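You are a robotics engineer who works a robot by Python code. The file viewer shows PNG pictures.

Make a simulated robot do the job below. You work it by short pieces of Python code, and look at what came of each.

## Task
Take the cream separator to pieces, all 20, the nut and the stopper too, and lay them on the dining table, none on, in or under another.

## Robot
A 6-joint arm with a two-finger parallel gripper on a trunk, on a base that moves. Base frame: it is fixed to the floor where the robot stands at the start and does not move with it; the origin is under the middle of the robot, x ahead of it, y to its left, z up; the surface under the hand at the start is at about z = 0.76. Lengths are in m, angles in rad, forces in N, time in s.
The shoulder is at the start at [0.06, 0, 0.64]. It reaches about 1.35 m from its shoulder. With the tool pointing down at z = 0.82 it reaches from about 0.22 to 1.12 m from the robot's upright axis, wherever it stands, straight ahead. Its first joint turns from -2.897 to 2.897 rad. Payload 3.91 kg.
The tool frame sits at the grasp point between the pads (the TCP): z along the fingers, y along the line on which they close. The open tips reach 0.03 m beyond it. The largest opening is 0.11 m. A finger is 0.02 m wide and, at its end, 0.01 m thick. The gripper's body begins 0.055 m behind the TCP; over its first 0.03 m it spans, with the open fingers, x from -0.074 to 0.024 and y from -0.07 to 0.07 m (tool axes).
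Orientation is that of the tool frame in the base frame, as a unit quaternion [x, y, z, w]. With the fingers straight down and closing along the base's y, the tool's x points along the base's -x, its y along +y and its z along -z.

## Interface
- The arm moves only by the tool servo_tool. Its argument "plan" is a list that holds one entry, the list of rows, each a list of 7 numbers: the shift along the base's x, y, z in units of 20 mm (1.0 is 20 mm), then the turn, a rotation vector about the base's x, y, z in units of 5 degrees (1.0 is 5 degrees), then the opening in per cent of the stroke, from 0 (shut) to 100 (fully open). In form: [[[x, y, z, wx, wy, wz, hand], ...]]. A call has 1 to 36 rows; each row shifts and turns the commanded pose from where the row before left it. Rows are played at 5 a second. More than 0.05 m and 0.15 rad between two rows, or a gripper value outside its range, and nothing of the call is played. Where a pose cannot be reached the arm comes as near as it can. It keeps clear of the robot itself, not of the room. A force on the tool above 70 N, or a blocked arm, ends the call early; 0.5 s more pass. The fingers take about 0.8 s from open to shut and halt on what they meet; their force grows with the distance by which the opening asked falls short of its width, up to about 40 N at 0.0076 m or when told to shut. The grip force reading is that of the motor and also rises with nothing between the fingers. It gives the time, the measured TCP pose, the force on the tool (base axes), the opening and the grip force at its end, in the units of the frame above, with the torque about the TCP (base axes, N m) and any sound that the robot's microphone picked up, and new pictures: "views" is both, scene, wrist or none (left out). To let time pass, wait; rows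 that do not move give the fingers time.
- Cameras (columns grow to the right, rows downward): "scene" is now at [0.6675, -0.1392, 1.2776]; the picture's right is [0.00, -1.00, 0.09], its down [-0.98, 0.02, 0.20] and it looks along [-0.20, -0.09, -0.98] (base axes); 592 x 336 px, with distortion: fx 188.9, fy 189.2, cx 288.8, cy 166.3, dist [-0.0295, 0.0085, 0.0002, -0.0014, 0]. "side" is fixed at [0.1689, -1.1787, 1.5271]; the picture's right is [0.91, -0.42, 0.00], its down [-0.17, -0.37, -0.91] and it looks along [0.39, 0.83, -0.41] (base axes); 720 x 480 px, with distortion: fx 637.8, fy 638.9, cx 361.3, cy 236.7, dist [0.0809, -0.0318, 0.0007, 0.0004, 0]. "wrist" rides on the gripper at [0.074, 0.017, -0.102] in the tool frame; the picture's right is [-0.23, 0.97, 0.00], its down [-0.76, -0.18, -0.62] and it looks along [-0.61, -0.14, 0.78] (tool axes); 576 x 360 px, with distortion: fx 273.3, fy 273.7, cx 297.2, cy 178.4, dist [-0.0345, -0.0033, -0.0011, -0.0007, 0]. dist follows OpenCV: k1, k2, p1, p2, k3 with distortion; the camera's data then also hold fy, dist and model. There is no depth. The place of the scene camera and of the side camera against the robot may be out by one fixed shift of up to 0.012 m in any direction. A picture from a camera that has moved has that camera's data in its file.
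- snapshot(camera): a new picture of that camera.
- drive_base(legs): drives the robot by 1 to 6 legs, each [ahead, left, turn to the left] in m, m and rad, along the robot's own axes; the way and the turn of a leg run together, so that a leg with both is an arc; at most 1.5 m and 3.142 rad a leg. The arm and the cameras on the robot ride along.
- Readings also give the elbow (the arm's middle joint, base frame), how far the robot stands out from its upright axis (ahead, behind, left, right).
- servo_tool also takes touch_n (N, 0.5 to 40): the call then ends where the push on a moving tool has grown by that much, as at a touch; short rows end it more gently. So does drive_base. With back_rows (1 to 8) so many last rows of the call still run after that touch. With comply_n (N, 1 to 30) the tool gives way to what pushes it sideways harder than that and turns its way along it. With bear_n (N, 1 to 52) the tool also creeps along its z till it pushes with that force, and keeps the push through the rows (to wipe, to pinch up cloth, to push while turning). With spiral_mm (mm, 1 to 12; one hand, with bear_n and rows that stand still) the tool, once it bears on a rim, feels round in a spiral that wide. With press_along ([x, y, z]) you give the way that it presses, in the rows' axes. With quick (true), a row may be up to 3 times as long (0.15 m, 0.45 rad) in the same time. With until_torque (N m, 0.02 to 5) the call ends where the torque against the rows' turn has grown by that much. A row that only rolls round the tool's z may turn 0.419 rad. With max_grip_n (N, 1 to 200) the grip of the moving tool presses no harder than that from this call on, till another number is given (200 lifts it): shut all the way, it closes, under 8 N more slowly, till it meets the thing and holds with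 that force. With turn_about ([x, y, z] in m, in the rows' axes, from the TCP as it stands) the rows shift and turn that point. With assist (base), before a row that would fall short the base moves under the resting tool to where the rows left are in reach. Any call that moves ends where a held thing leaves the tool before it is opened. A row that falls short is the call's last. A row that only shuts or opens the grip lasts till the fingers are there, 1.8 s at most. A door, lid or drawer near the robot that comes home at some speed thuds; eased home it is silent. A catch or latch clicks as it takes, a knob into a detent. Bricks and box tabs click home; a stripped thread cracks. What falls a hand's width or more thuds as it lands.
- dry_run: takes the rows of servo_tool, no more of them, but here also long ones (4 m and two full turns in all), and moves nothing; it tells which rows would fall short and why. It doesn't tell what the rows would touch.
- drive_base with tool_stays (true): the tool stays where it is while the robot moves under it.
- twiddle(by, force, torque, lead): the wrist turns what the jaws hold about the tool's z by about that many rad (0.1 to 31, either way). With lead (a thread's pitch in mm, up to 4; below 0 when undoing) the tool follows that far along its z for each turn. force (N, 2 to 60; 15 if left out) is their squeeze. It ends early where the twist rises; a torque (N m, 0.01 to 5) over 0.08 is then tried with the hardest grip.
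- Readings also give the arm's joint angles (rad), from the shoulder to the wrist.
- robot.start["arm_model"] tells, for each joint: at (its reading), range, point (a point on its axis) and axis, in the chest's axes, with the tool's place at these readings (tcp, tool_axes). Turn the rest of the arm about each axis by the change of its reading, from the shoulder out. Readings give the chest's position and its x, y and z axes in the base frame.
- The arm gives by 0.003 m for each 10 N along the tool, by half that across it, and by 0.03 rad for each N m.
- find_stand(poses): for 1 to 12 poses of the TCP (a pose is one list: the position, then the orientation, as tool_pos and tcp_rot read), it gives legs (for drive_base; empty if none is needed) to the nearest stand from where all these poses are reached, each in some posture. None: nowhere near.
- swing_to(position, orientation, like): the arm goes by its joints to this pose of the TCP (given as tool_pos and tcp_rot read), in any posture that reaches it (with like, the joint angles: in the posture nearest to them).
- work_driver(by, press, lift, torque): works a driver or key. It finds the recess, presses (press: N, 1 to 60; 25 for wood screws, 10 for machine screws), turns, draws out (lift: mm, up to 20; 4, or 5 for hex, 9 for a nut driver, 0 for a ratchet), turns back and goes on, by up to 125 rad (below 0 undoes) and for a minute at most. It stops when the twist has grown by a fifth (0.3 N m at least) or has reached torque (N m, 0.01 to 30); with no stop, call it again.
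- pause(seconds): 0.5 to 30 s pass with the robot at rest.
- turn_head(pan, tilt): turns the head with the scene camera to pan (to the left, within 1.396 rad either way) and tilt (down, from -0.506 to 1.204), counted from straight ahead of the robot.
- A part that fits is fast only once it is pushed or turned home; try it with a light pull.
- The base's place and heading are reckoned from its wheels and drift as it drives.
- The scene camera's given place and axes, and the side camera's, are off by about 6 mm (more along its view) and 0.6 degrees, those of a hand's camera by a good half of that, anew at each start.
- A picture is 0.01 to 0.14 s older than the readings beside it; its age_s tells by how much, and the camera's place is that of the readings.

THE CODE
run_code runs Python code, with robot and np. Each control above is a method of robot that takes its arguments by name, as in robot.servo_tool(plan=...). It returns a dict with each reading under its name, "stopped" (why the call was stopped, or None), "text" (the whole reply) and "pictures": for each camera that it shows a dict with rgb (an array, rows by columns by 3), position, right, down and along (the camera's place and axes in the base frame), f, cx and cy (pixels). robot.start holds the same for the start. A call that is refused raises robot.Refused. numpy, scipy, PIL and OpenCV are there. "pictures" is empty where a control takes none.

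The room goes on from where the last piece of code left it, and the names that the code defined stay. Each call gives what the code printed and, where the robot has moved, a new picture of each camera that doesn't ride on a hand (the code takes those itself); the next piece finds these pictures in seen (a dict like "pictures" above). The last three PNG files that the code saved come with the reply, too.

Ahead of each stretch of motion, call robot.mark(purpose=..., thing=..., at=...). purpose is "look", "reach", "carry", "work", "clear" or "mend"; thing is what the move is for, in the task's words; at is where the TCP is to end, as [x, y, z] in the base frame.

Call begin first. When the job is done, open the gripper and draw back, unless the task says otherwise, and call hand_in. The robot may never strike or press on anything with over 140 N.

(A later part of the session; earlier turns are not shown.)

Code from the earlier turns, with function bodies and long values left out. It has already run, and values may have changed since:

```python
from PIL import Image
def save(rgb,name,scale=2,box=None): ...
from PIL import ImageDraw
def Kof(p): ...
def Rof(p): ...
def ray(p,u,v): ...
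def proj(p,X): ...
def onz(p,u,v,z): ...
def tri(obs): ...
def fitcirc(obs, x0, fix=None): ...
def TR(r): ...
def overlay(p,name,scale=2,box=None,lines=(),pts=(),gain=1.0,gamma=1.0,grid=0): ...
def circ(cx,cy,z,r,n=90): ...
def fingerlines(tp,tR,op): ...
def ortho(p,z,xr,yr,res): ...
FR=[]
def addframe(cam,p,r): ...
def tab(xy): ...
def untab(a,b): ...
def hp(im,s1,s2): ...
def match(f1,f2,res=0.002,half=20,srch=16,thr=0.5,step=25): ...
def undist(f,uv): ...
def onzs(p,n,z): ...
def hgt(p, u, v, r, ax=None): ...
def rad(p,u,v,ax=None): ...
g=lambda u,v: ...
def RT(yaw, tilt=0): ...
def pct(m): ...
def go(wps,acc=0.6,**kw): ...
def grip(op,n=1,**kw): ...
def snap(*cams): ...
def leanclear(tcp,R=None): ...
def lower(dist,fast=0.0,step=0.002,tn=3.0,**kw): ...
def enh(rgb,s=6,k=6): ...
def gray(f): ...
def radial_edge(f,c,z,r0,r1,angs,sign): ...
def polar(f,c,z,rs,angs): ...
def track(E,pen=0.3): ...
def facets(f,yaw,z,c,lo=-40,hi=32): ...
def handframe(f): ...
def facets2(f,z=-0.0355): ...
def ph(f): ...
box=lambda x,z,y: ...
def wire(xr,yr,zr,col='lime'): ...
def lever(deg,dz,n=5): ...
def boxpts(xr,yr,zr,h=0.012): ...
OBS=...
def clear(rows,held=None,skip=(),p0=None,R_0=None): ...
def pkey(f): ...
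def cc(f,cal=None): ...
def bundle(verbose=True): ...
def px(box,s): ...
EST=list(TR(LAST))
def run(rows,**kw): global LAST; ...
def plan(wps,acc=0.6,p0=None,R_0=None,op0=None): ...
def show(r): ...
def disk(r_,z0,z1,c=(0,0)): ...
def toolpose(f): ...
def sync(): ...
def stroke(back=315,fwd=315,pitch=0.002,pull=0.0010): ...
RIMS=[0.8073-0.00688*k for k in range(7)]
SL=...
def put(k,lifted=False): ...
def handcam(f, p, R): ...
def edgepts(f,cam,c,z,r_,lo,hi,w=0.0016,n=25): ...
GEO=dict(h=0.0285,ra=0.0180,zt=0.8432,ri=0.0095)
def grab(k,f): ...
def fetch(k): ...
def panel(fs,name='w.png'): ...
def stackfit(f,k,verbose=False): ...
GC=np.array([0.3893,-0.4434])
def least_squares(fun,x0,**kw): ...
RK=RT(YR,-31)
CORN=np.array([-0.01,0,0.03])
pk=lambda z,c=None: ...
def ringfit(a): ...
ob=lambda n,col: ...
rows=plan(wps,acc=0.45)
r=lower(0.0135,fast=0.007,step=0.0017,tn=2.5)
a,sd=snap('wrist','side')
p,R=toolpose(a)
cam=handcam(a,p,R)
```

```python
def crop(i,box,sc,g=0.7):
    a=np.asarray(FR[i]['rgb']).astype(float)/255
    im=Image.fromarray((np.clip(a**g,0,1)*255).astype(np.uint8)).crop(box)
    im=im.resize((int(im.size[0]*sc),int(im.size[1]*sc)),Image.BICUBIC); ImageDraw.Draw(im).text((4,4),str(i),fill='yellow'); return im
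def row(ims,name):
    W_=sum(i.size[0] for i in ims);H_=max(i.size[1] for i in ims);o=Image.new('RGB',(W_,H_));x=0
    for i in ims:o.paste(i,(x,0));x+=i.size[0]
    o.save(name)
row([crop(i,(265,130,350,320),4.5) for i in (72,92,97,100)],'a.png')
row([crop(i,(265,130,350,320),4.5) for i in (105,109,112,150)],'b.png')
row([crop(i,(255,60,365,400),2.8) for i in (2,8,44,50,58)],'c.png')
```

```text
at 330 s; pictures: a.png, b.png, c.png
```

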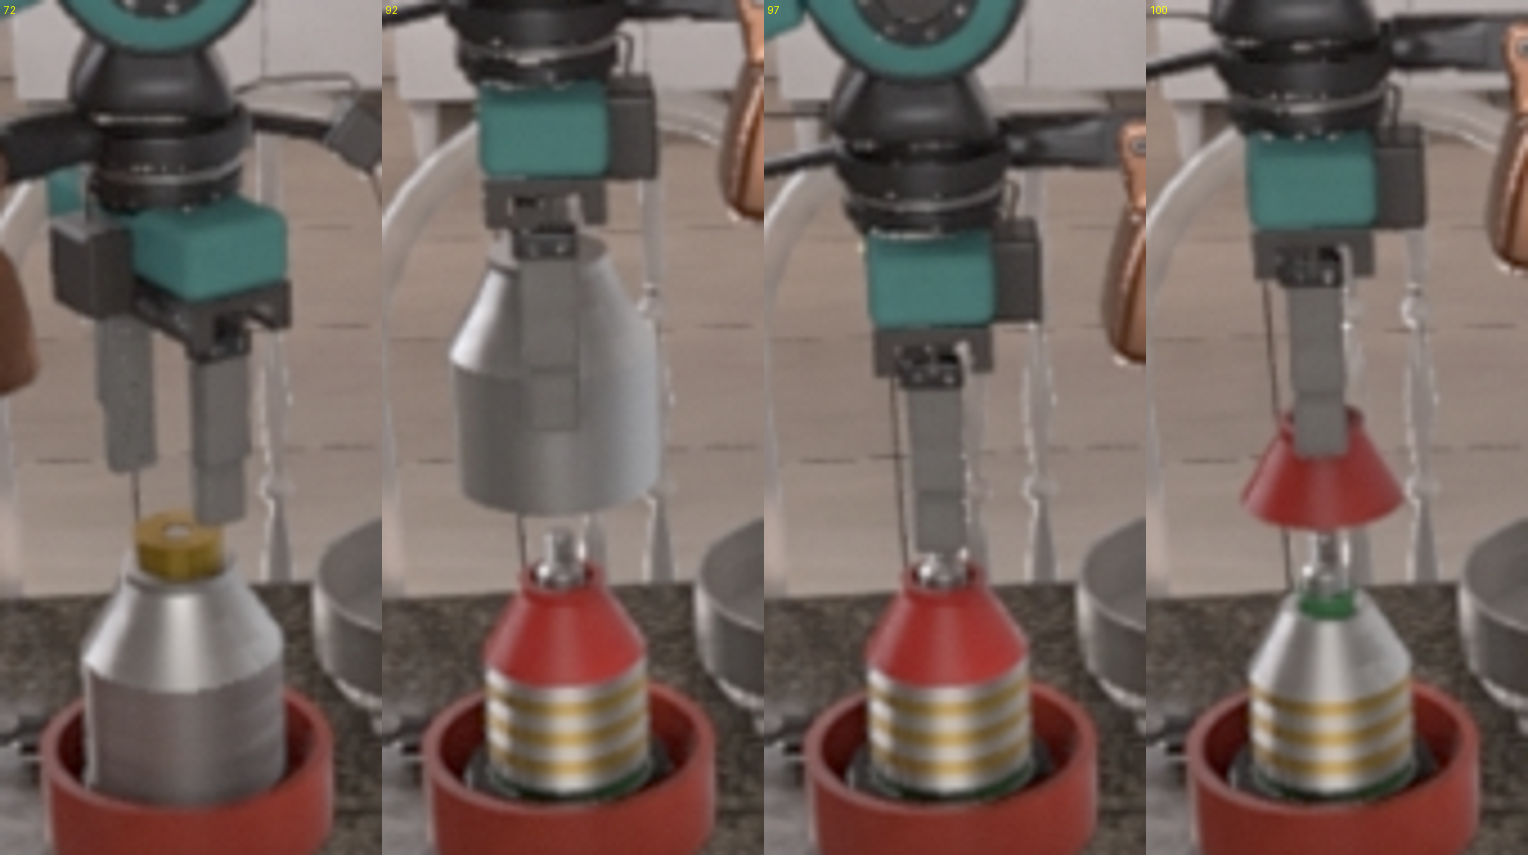

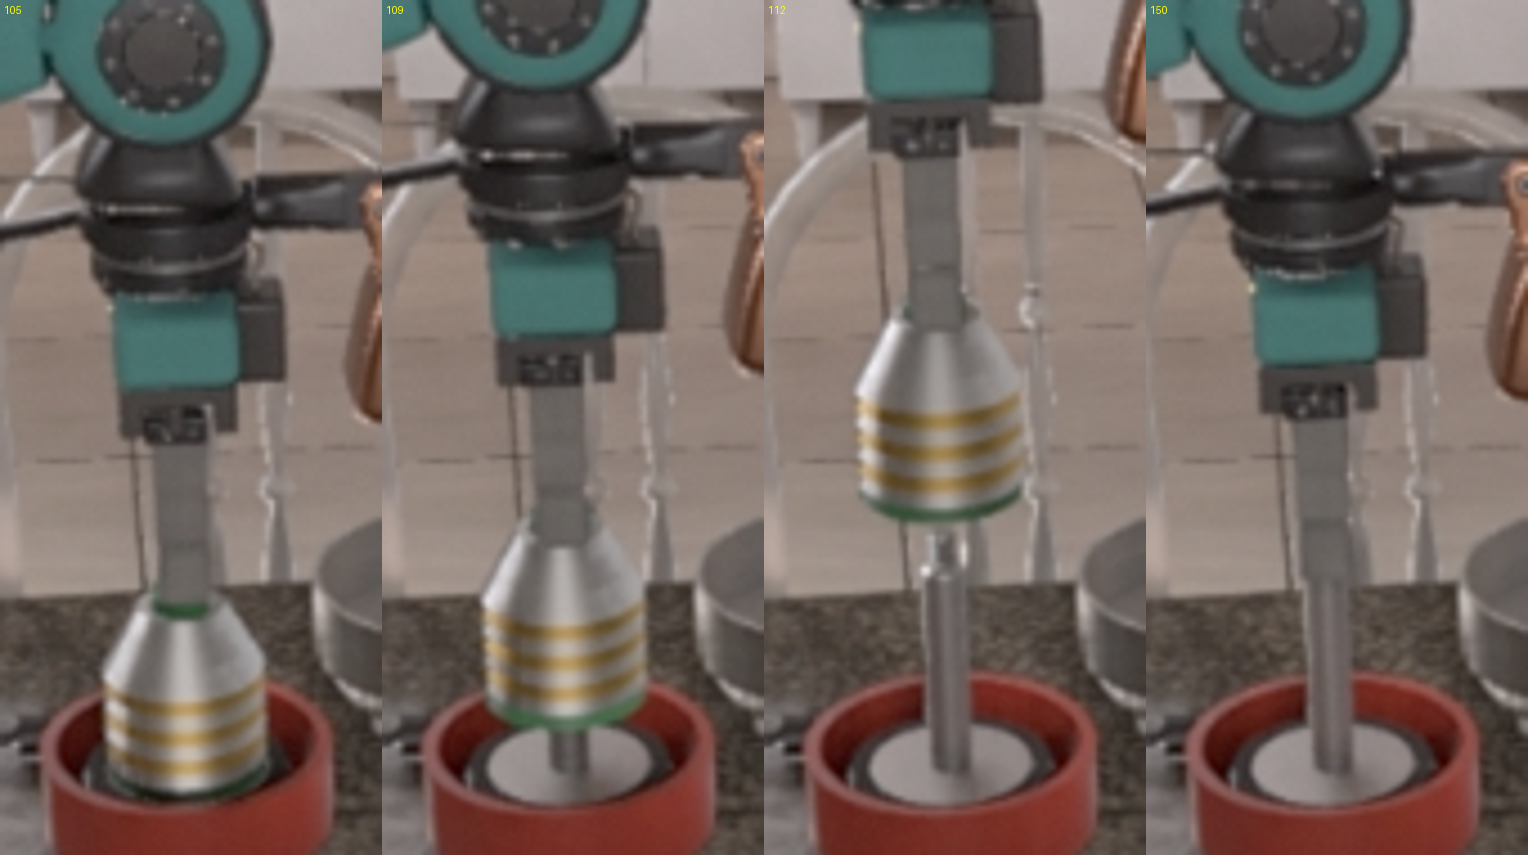

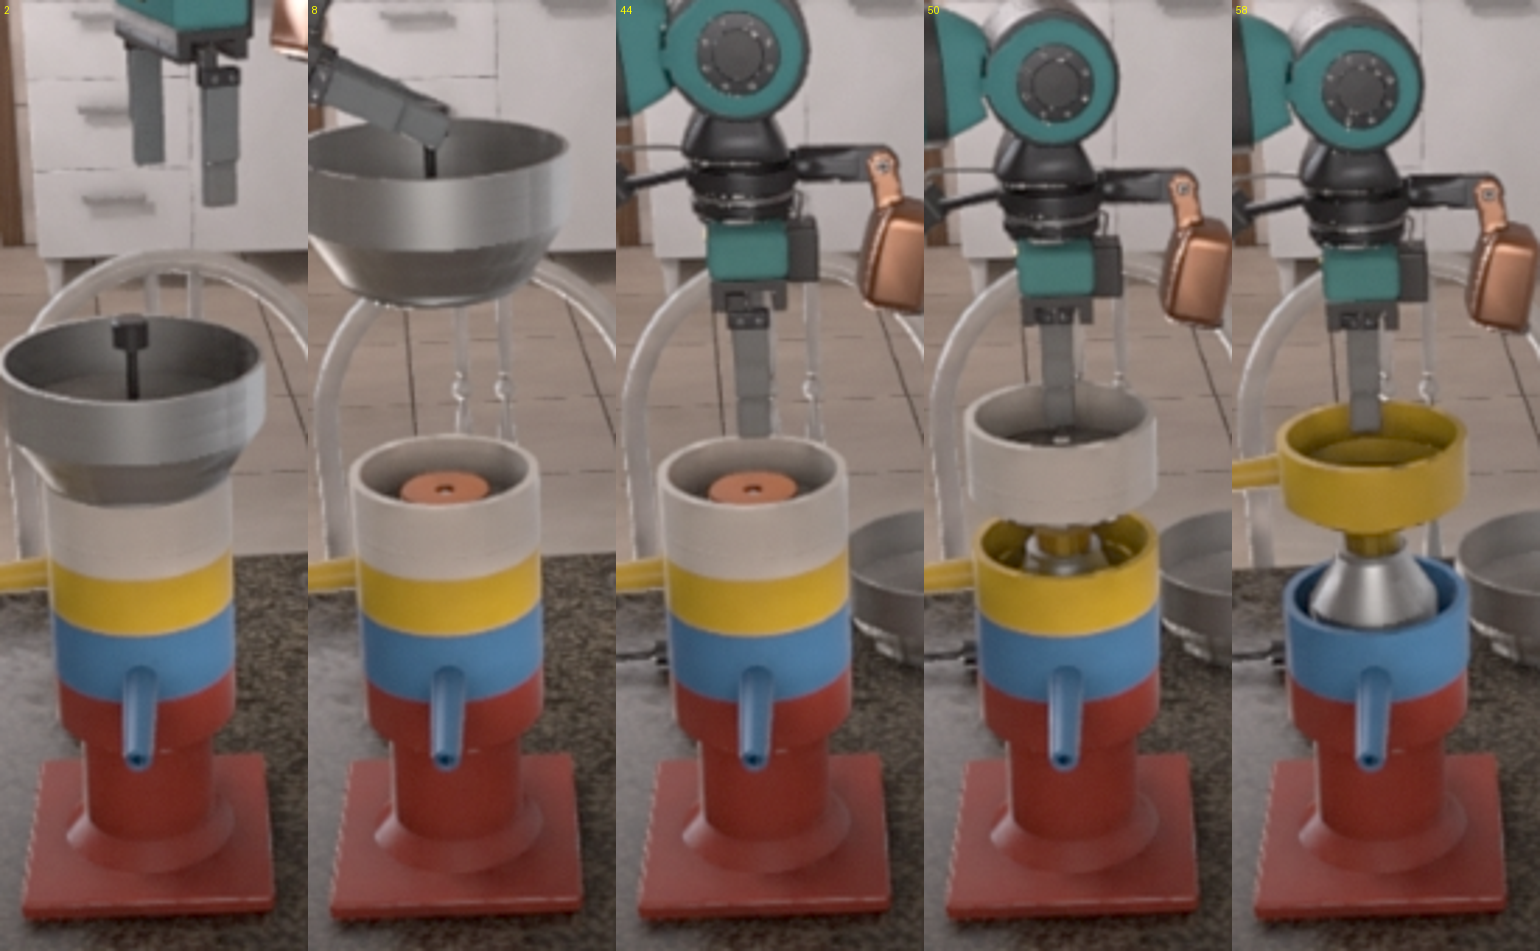

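```python
cp=np.array([[*untab(0.383,0.37),0.83]])
res=[]
for f in FR:
    if f['cam']=='side': continue
    c=cc(f); 
    d=cp[0]-np.array(c['position']); z=d@np.array(c['along'])
    if z<0.03: continue
    uv=proj(c,cp)[0]; H_,W_=np.asarray(f['rgb']).shape[:2]
    if 30<uv[0]<W_-30 and 25<uv[1]<H_-25: res.append((round(c['f']/np.linalg.norm(d)),f['id'],f['cam'],uv.round().astype(int).tolist()))
res.sort(reverse=True); print(res[:40])
```

```text
[(1005, 86, 'wrist', [416, 63]), (963, 64, 'wrist', [345, 67]), (916, 87, 'wrist', [407, 53]), (893, 106, 'wrist', [403, 49]), (890, 61, 'wrist', [339, 58]), (864, 103, 'wrist', [399, 45]), (842, 142, 'wrist', [515, 184]), (839, 141, 'wrist', [530, 187]), (838, 23, 'wrist', [503, 249]), (835, 148, 'wrist', [395, 42]), (809, 107, 'wrist', [393, 41]), (809, 62, 'scene', [220, 204]), (804, 77, 'wrist', [211, 93]), (799, 95, 'wrist', [392, 42]), (796, 80, 'wrist', [215, 100]), (796, 79, 'wrist', [215, 100]), (795, 88, 'scene', [151, 212]), (792, 81, 'wrist', [217, 101]), (790, 82, 'wrist', [218, 100]), (778, 83, 'wrist', [218, 98]), (757, 53, 'wrist', [336, 49]), (740, 104, 'scene', [165, 207]), (736, 151, 'wrist', [385, 37]), (734, 56, 'wrist', [332, 43]), (724, 98, 'wrist', [382, 33]), (723, 48, 'wrist', [333, 42]), (718, 149, 'scene', [169, 202]), (709, 65, 'wrist', [331, 40]), (703, 3, 'wrist', [295, 169]), (692, 108, 'scene', [174, 198]), (689, 90, 'wrist', [379, 30]), (685, 96, 'scene', [175, 195]), (677, 45, 'wrist', [379, 29]), (669, 54, 'scene', [228, 186]), (663, 42, 'wrist', [374, 26]), (640, 57, 'scene', [232, 186]), (633, 71, 'scene', [321, 240]), (632, 49, 'scene', [232, 185]), (631, 145, 'wrist', [124, 190]), (630, 115, 'wrist', [132, 188])]
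at 330 s; pictures: none, as the robot has not moved
```

```python
def cr(i,hw=45,hh=40,sc=4.2):
    uv=proj(cc(FR[i]),cp)[0].round().astype(int); return crop(i,(uv[0]-hw,uv[1]-hh,uv[0]+hw,uv[1]+hh),sc)
def grid_(ims,nc,name):
    w_,h_=ims[0].size; o=Image.new('RGB',(w_*nc,h_*((len(ims)+nc-1)//nc)))
    for k,i in enumerate(ims): o.paste(i,((k%nc)*w_,(k//nc)*h_))
    o.save(name)
grid_([cr(i) for i in (62,88,104,149,152,71,10,36,39,33,12,9)],4,'a.png')
print([(i,proj(cc(FR[i]),cp)[0].round().tolist()) for i in (9,10,12,13,32,33,35,36,38,39,41,51,52)])
grid_([crop(i,(0,0,592,360),1.3) for i in (36,39,35,41)],2,'b.png')
```

```text
[(9, [162204.0, -5011.0]), (10, [-2445964.0, -3009770.0]), (12, [-109.0, -39.0]), (13, [529.0, 508.0]), (32, [19430.0, -4774.0]), (33, [-8799.0, -8247.0]), (35, [-300863.0, -69265.0]), (36, [26671270.0, 41271050.0]), (38, [109.0, 359.0]), (39, [-258183.0, 592.0]), (41, [109.0, 359.0]), (51, [107.0, 386.0]), (52, [-316946118.0, 188775547.0])]
at 330 s; pictures: a.png, b.png
```

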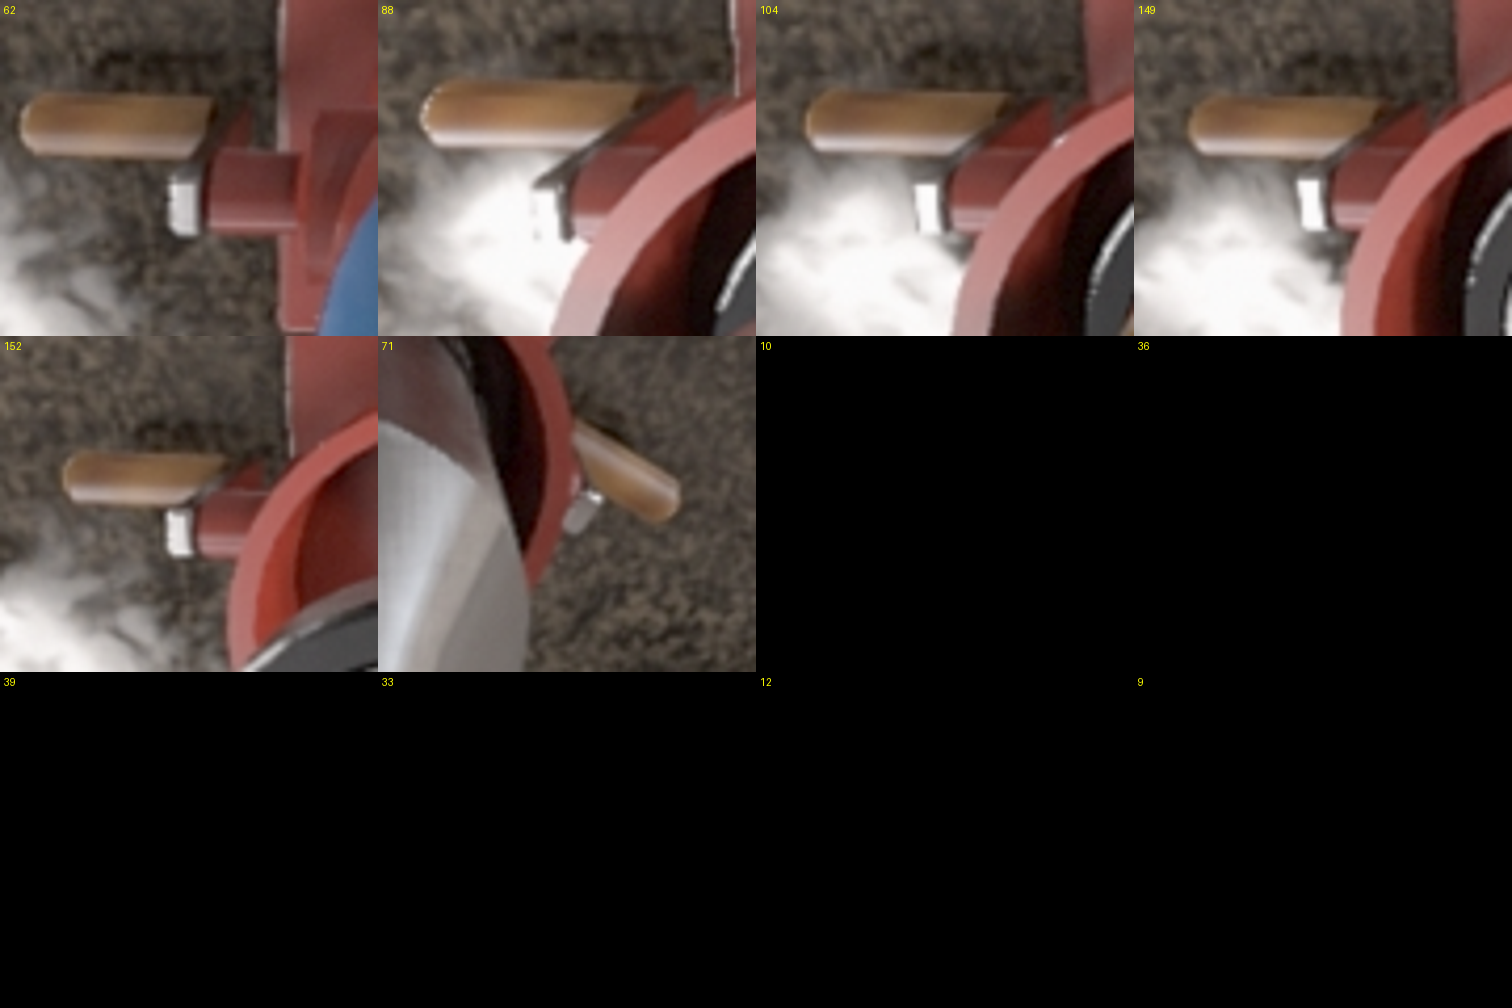

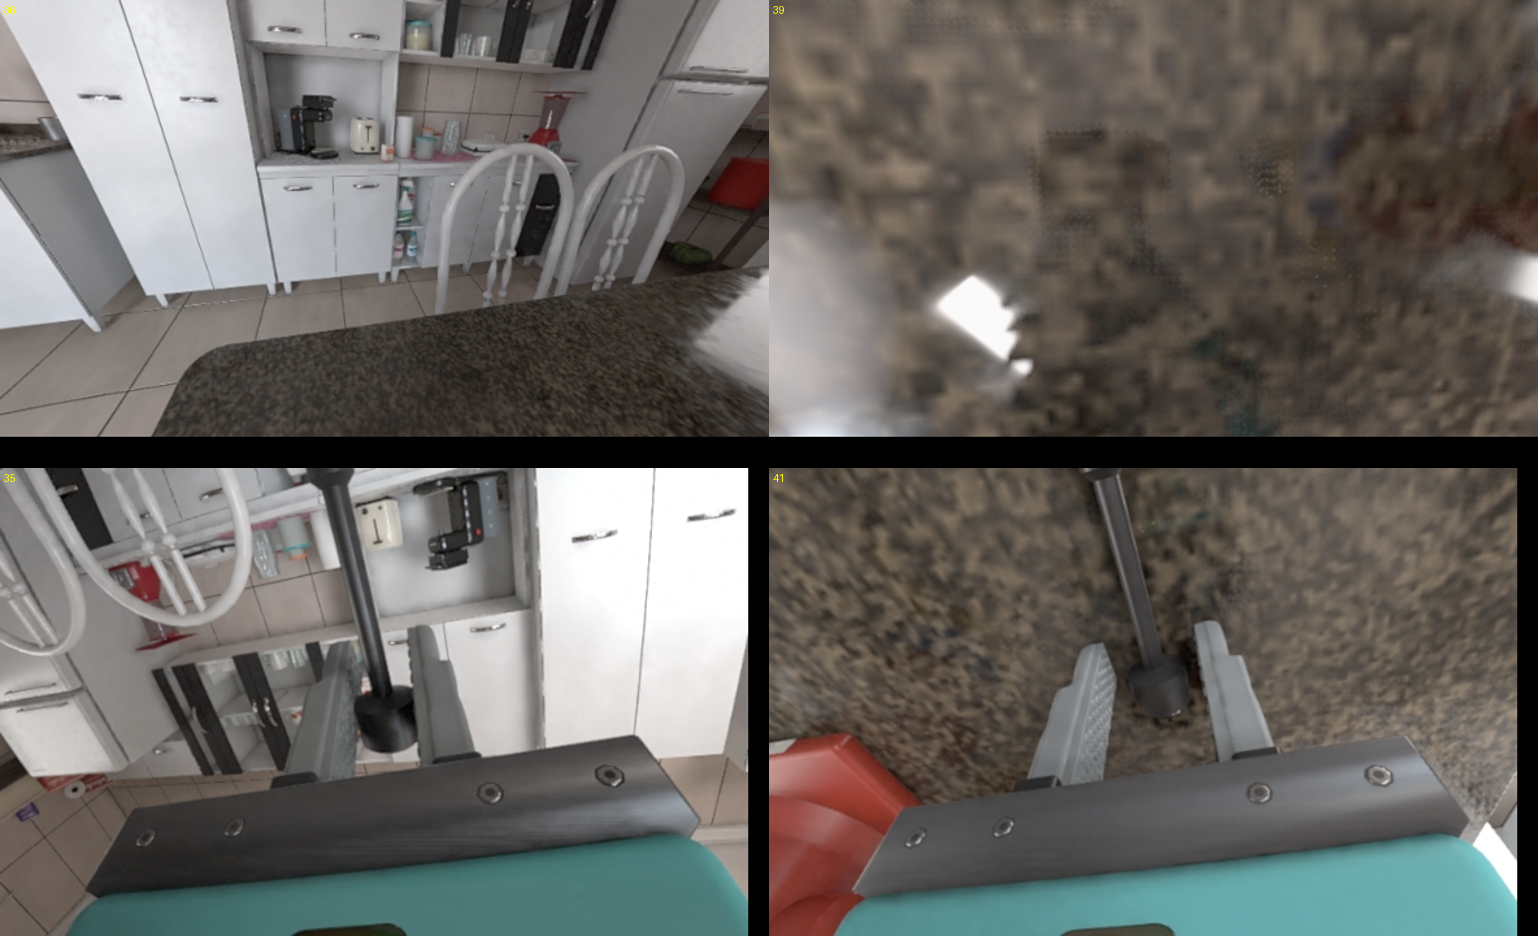

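```python
grid_([crop(i,(0,0,592,360),1.3) for i in (0,1,49,48)],2,'a.png')
grid_([crop(i,(0,0,592,360),1.3) for i in (54,59,62,69)],2,'b.png')
grid_([crop(i,(0,0,592,360),1.3) for i in (68,86,95,151)],2,'c.png')
```

```text
at 330 s; pictures: a.png, b.png, c.png
```

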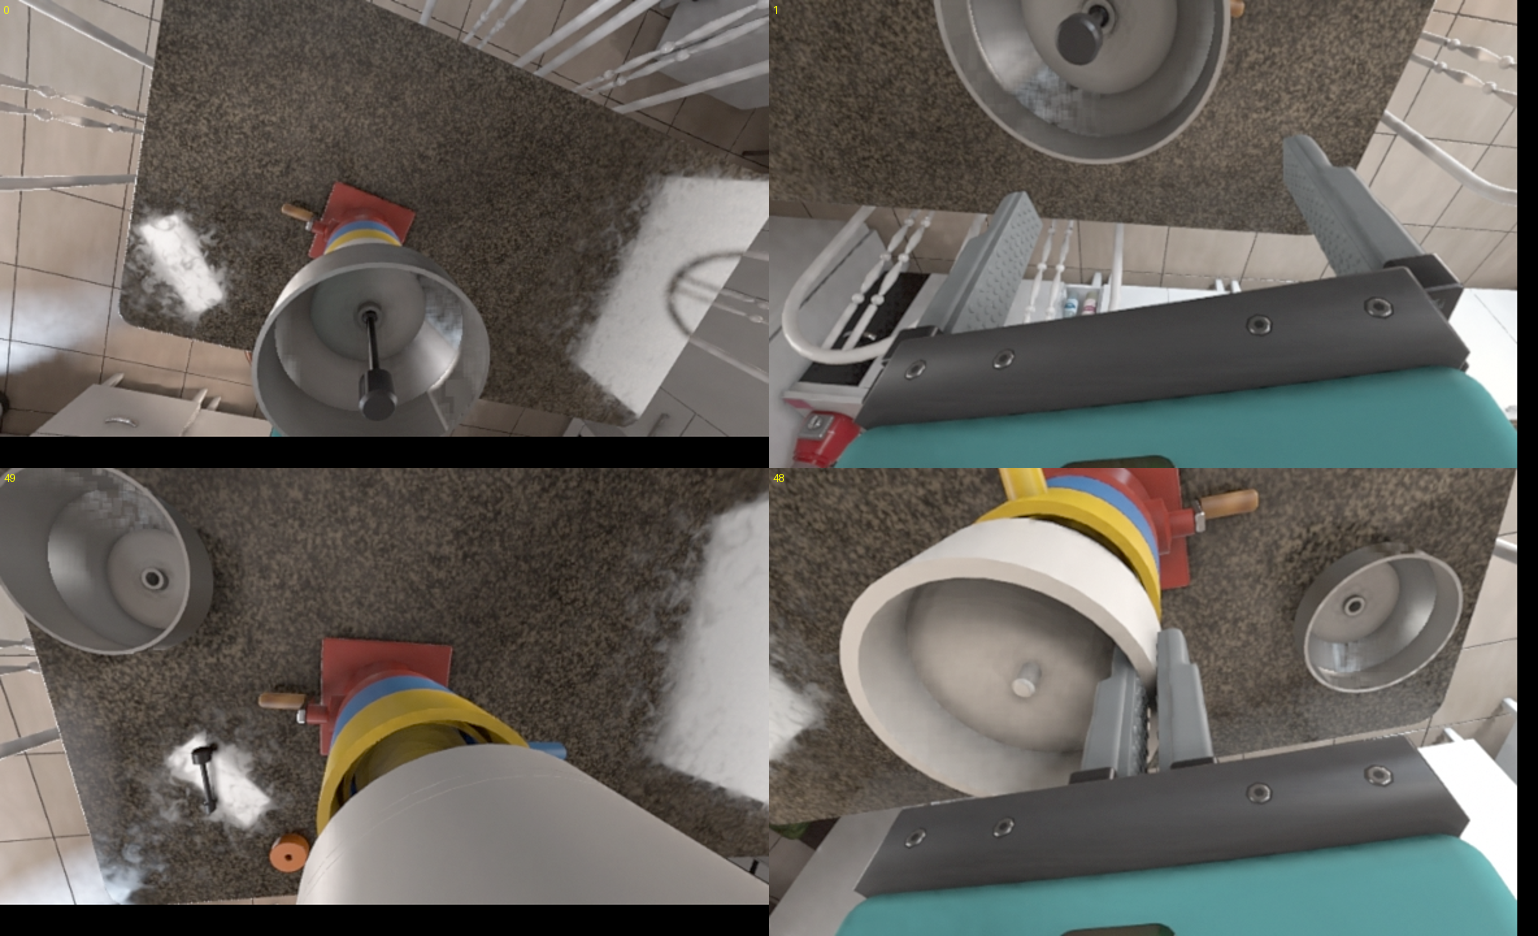

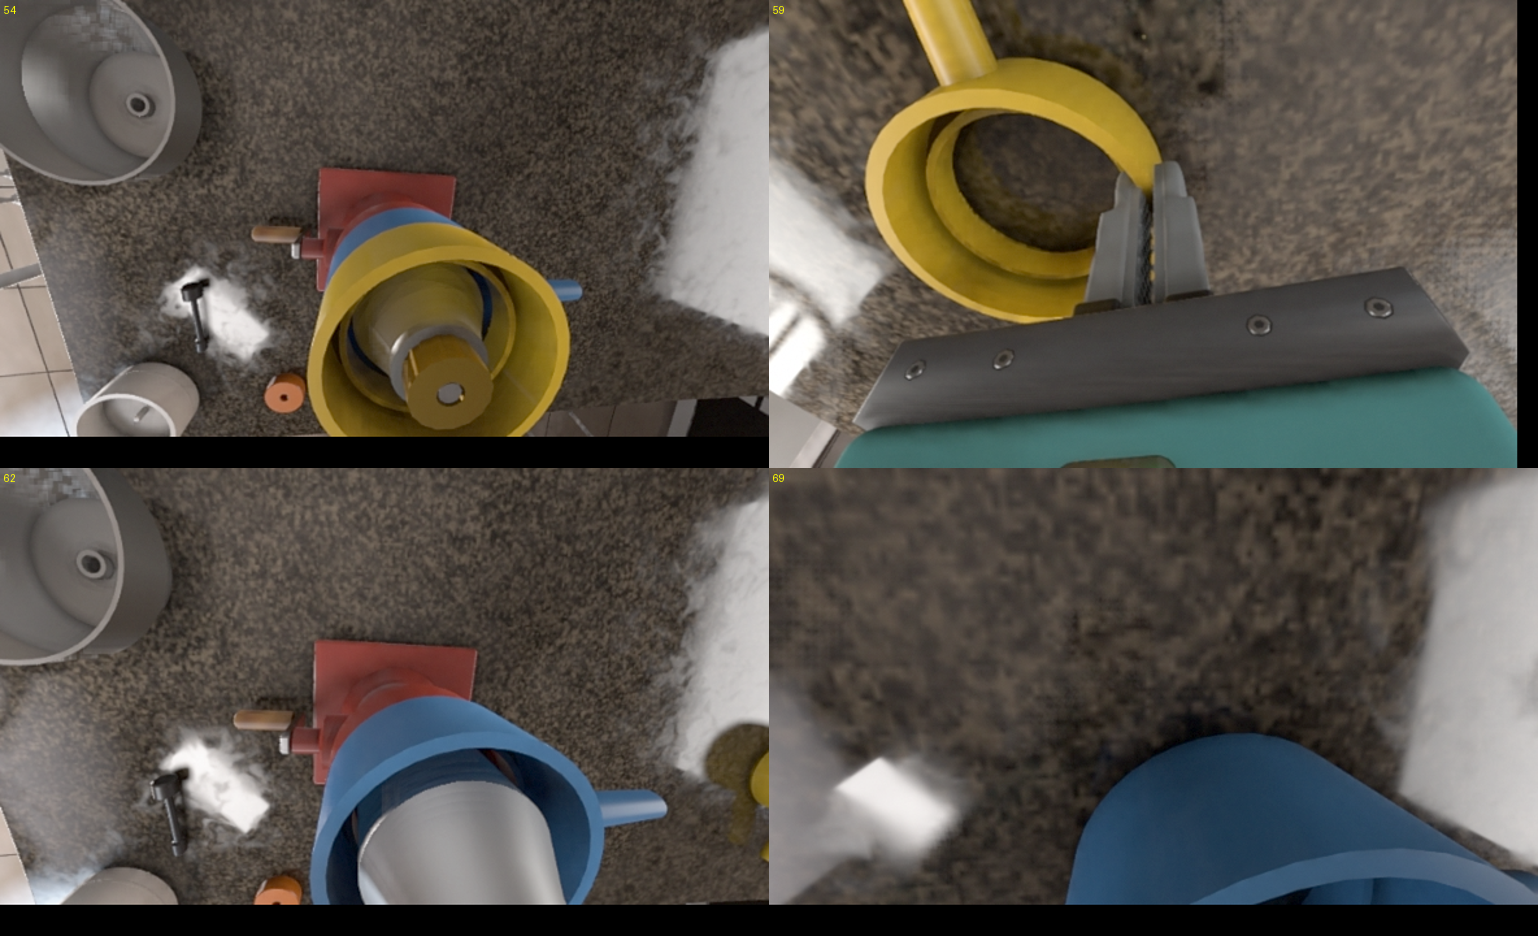

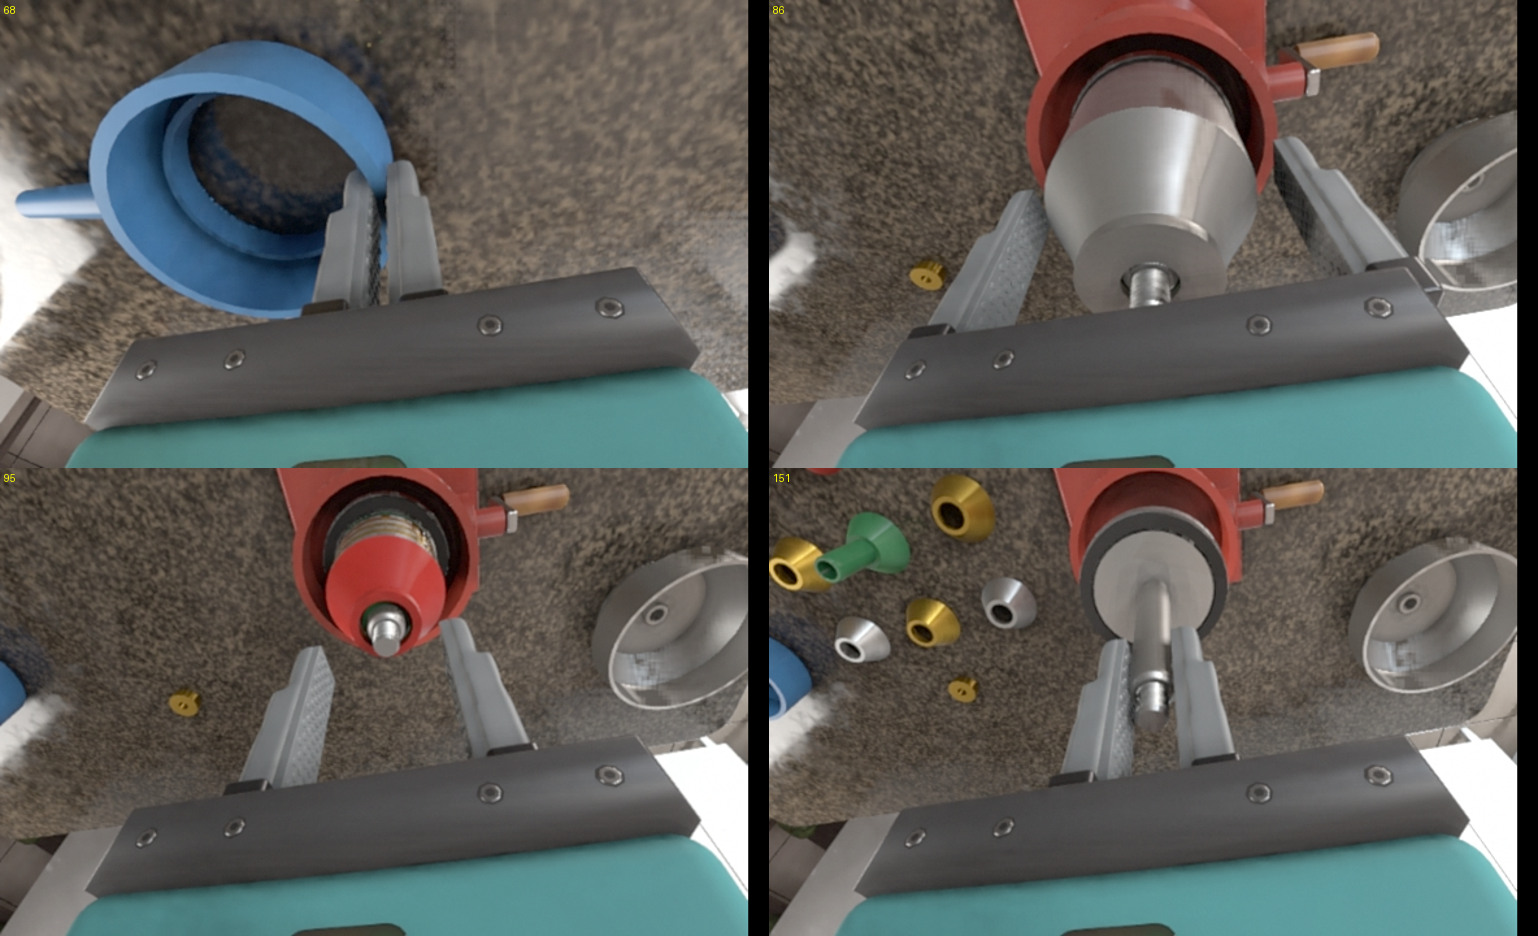

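```python
sync()
c1=(EST[0]+EST[1].apply(CORN))[:2]
PE=np.r_[untab(0.48,0.60),1.16]
robot.mark(purpose='clear',thing='rubber ring',at=PE.round(3).tolist())
r=grip(92,max_grip_n=200)
wps=[dict(p=pk(0.86,c1),R=RK,v=0.15,b=0.05,op=92),dict(p=PE,R=RT(72.3,0),v=0.25,op=100)]
rows=plan(wps,acc=0.5)
print(len(rows),clear(rows,p0=EST[0],R_0=EST[1]),leanclear(PE,RT(72.3,0)))
dr=robot.dry_run(plan=[rows])['text'];print(dr[:200])
if r['opening']>0.095 and 'every row' in dr and clear(rows,p0=EST[0],R_0=EST[1])[0][1]>0.02:
    r=run(rows)
a,s,sd=snap('wrist','scene','side')
overlay(cc(s),'s.png',2.5,None,[],gamma=0.7)
overlay(cc(a),'w.png',2.5,None,[],gamma=0.7)
overlay(cc(sd),'sd.png',3.5,(100,200,540,480),[],gamma=0.7)
```

```text
t=330.9 p [ 0.6839 -0.282   0.7918] yaw 72.4 z [-0.156 -0.492] F [-0.7, 0.5, 0.2] T [-0.02, 0.02, 0.01] op 0.1014 g 0.1 stop: 
   | mean force: [-0.02, 0.28, 0.16]
13 [(('fing', 'sep'), 0.063, 3), (('body', 'sep'), 0.07, 3), (('scam', 'sep'), 0.08, 5), (('fing', 'd4'), 0.093, 0)] 0.058
every row is in reach
t=334.3 p [ 0.5964 -0.3112  1.1611] yaw 72.0 z [0.004 0.001] F [-0.3, -0.7, -0.5] T [0.01, 0.02, -0.02] op 0.1096 g 0.0 stop:
at 334 s; pictures: scene, side, s.png, w.png, sd.png
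```

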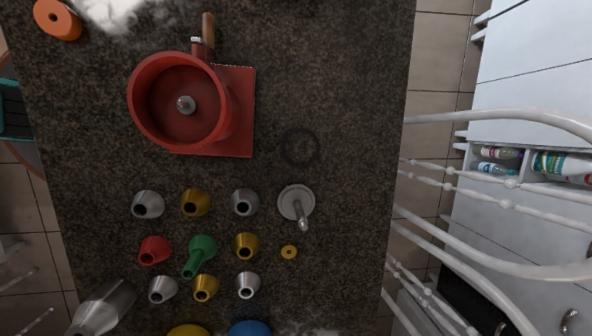

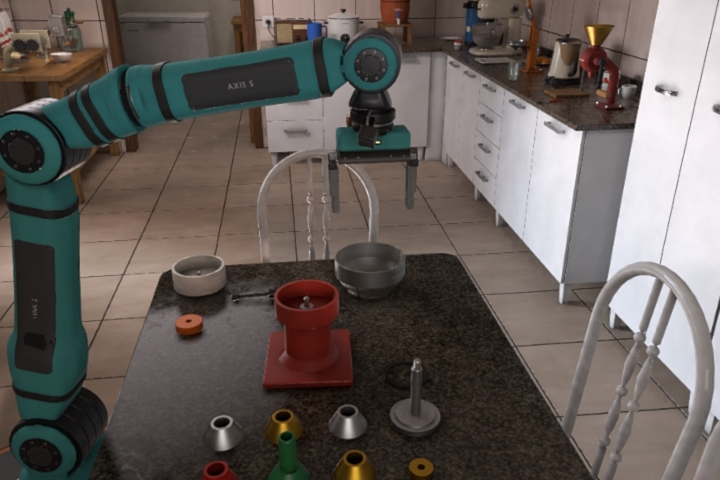

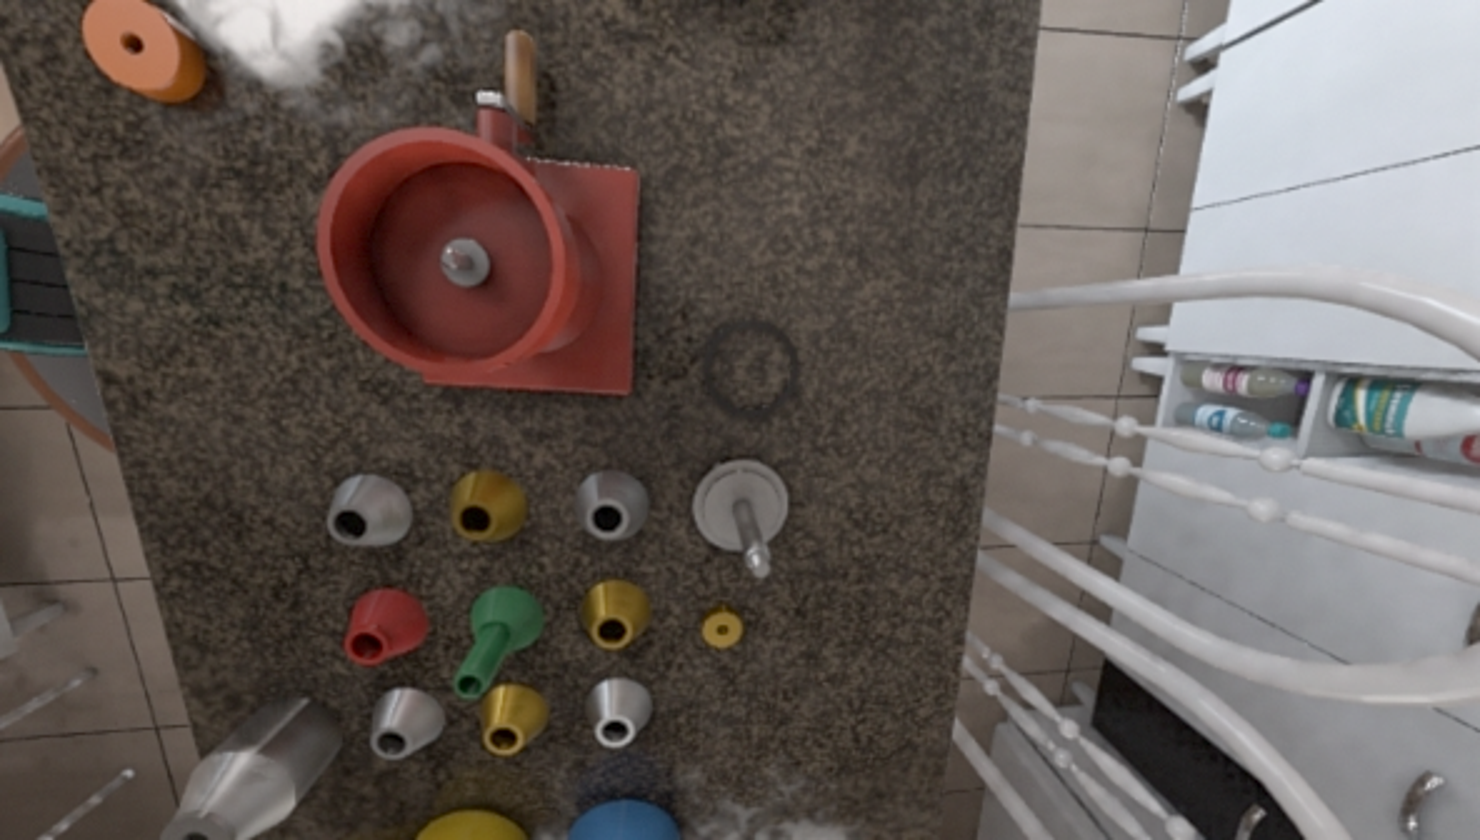

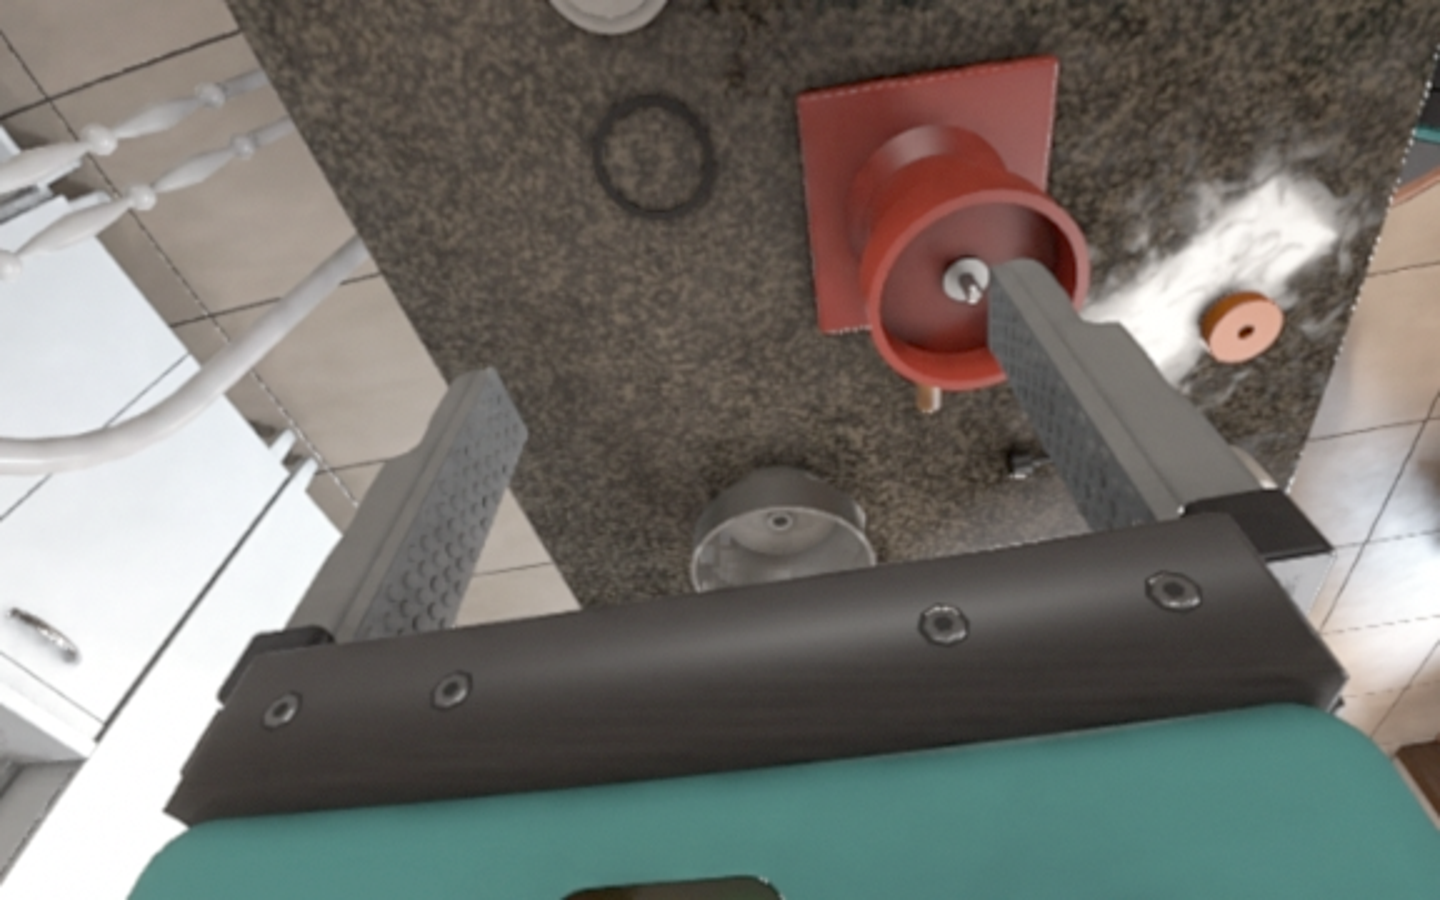

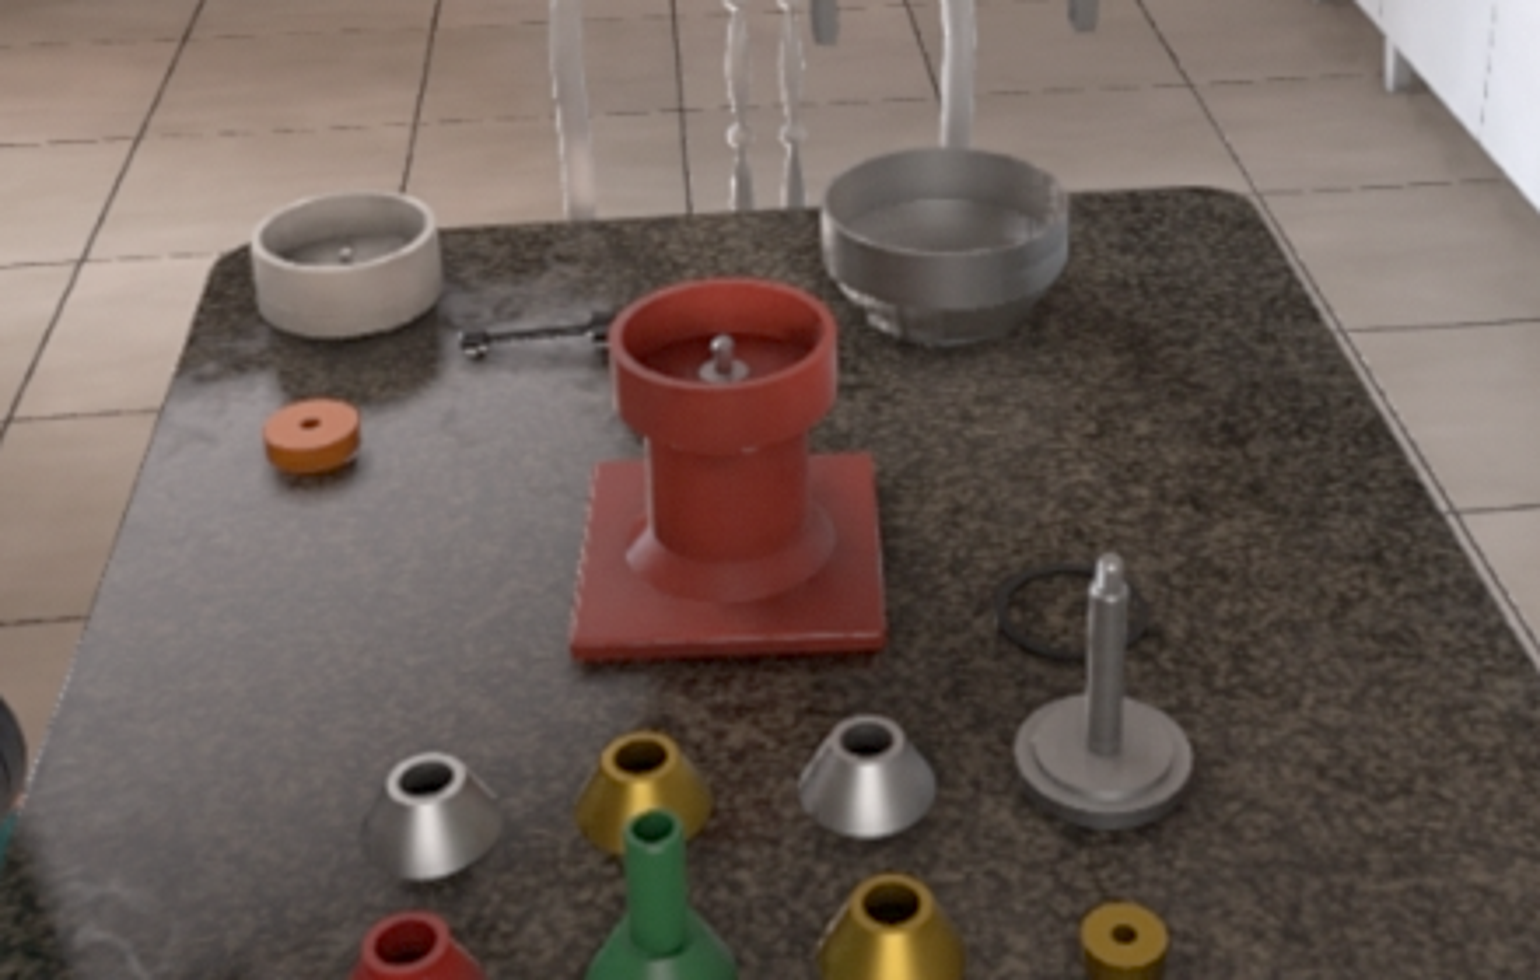

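```python
L=[]
for n,r_ in (('hood',0.043),('yellow',0.063),('blue',0.063),('red',0.034),('float',0.03)):
    L.append((circ(OBS[n][0],OBS[n][1],0.76,r_),'lime'))
L.append((circ(OBS['hood'][0],OBS['hood'][1],0.856,0.022),'cyan'))
overlay(cc(s),'s.png',4.5,(40,170,360,336),L,gamma=0.6)
overlay(cc(FR[152]),'b.png',4.5,(330,90,592,336),L,gamma=0.6)
```

```text
at 334 s; pictures: s.png, b.png
```

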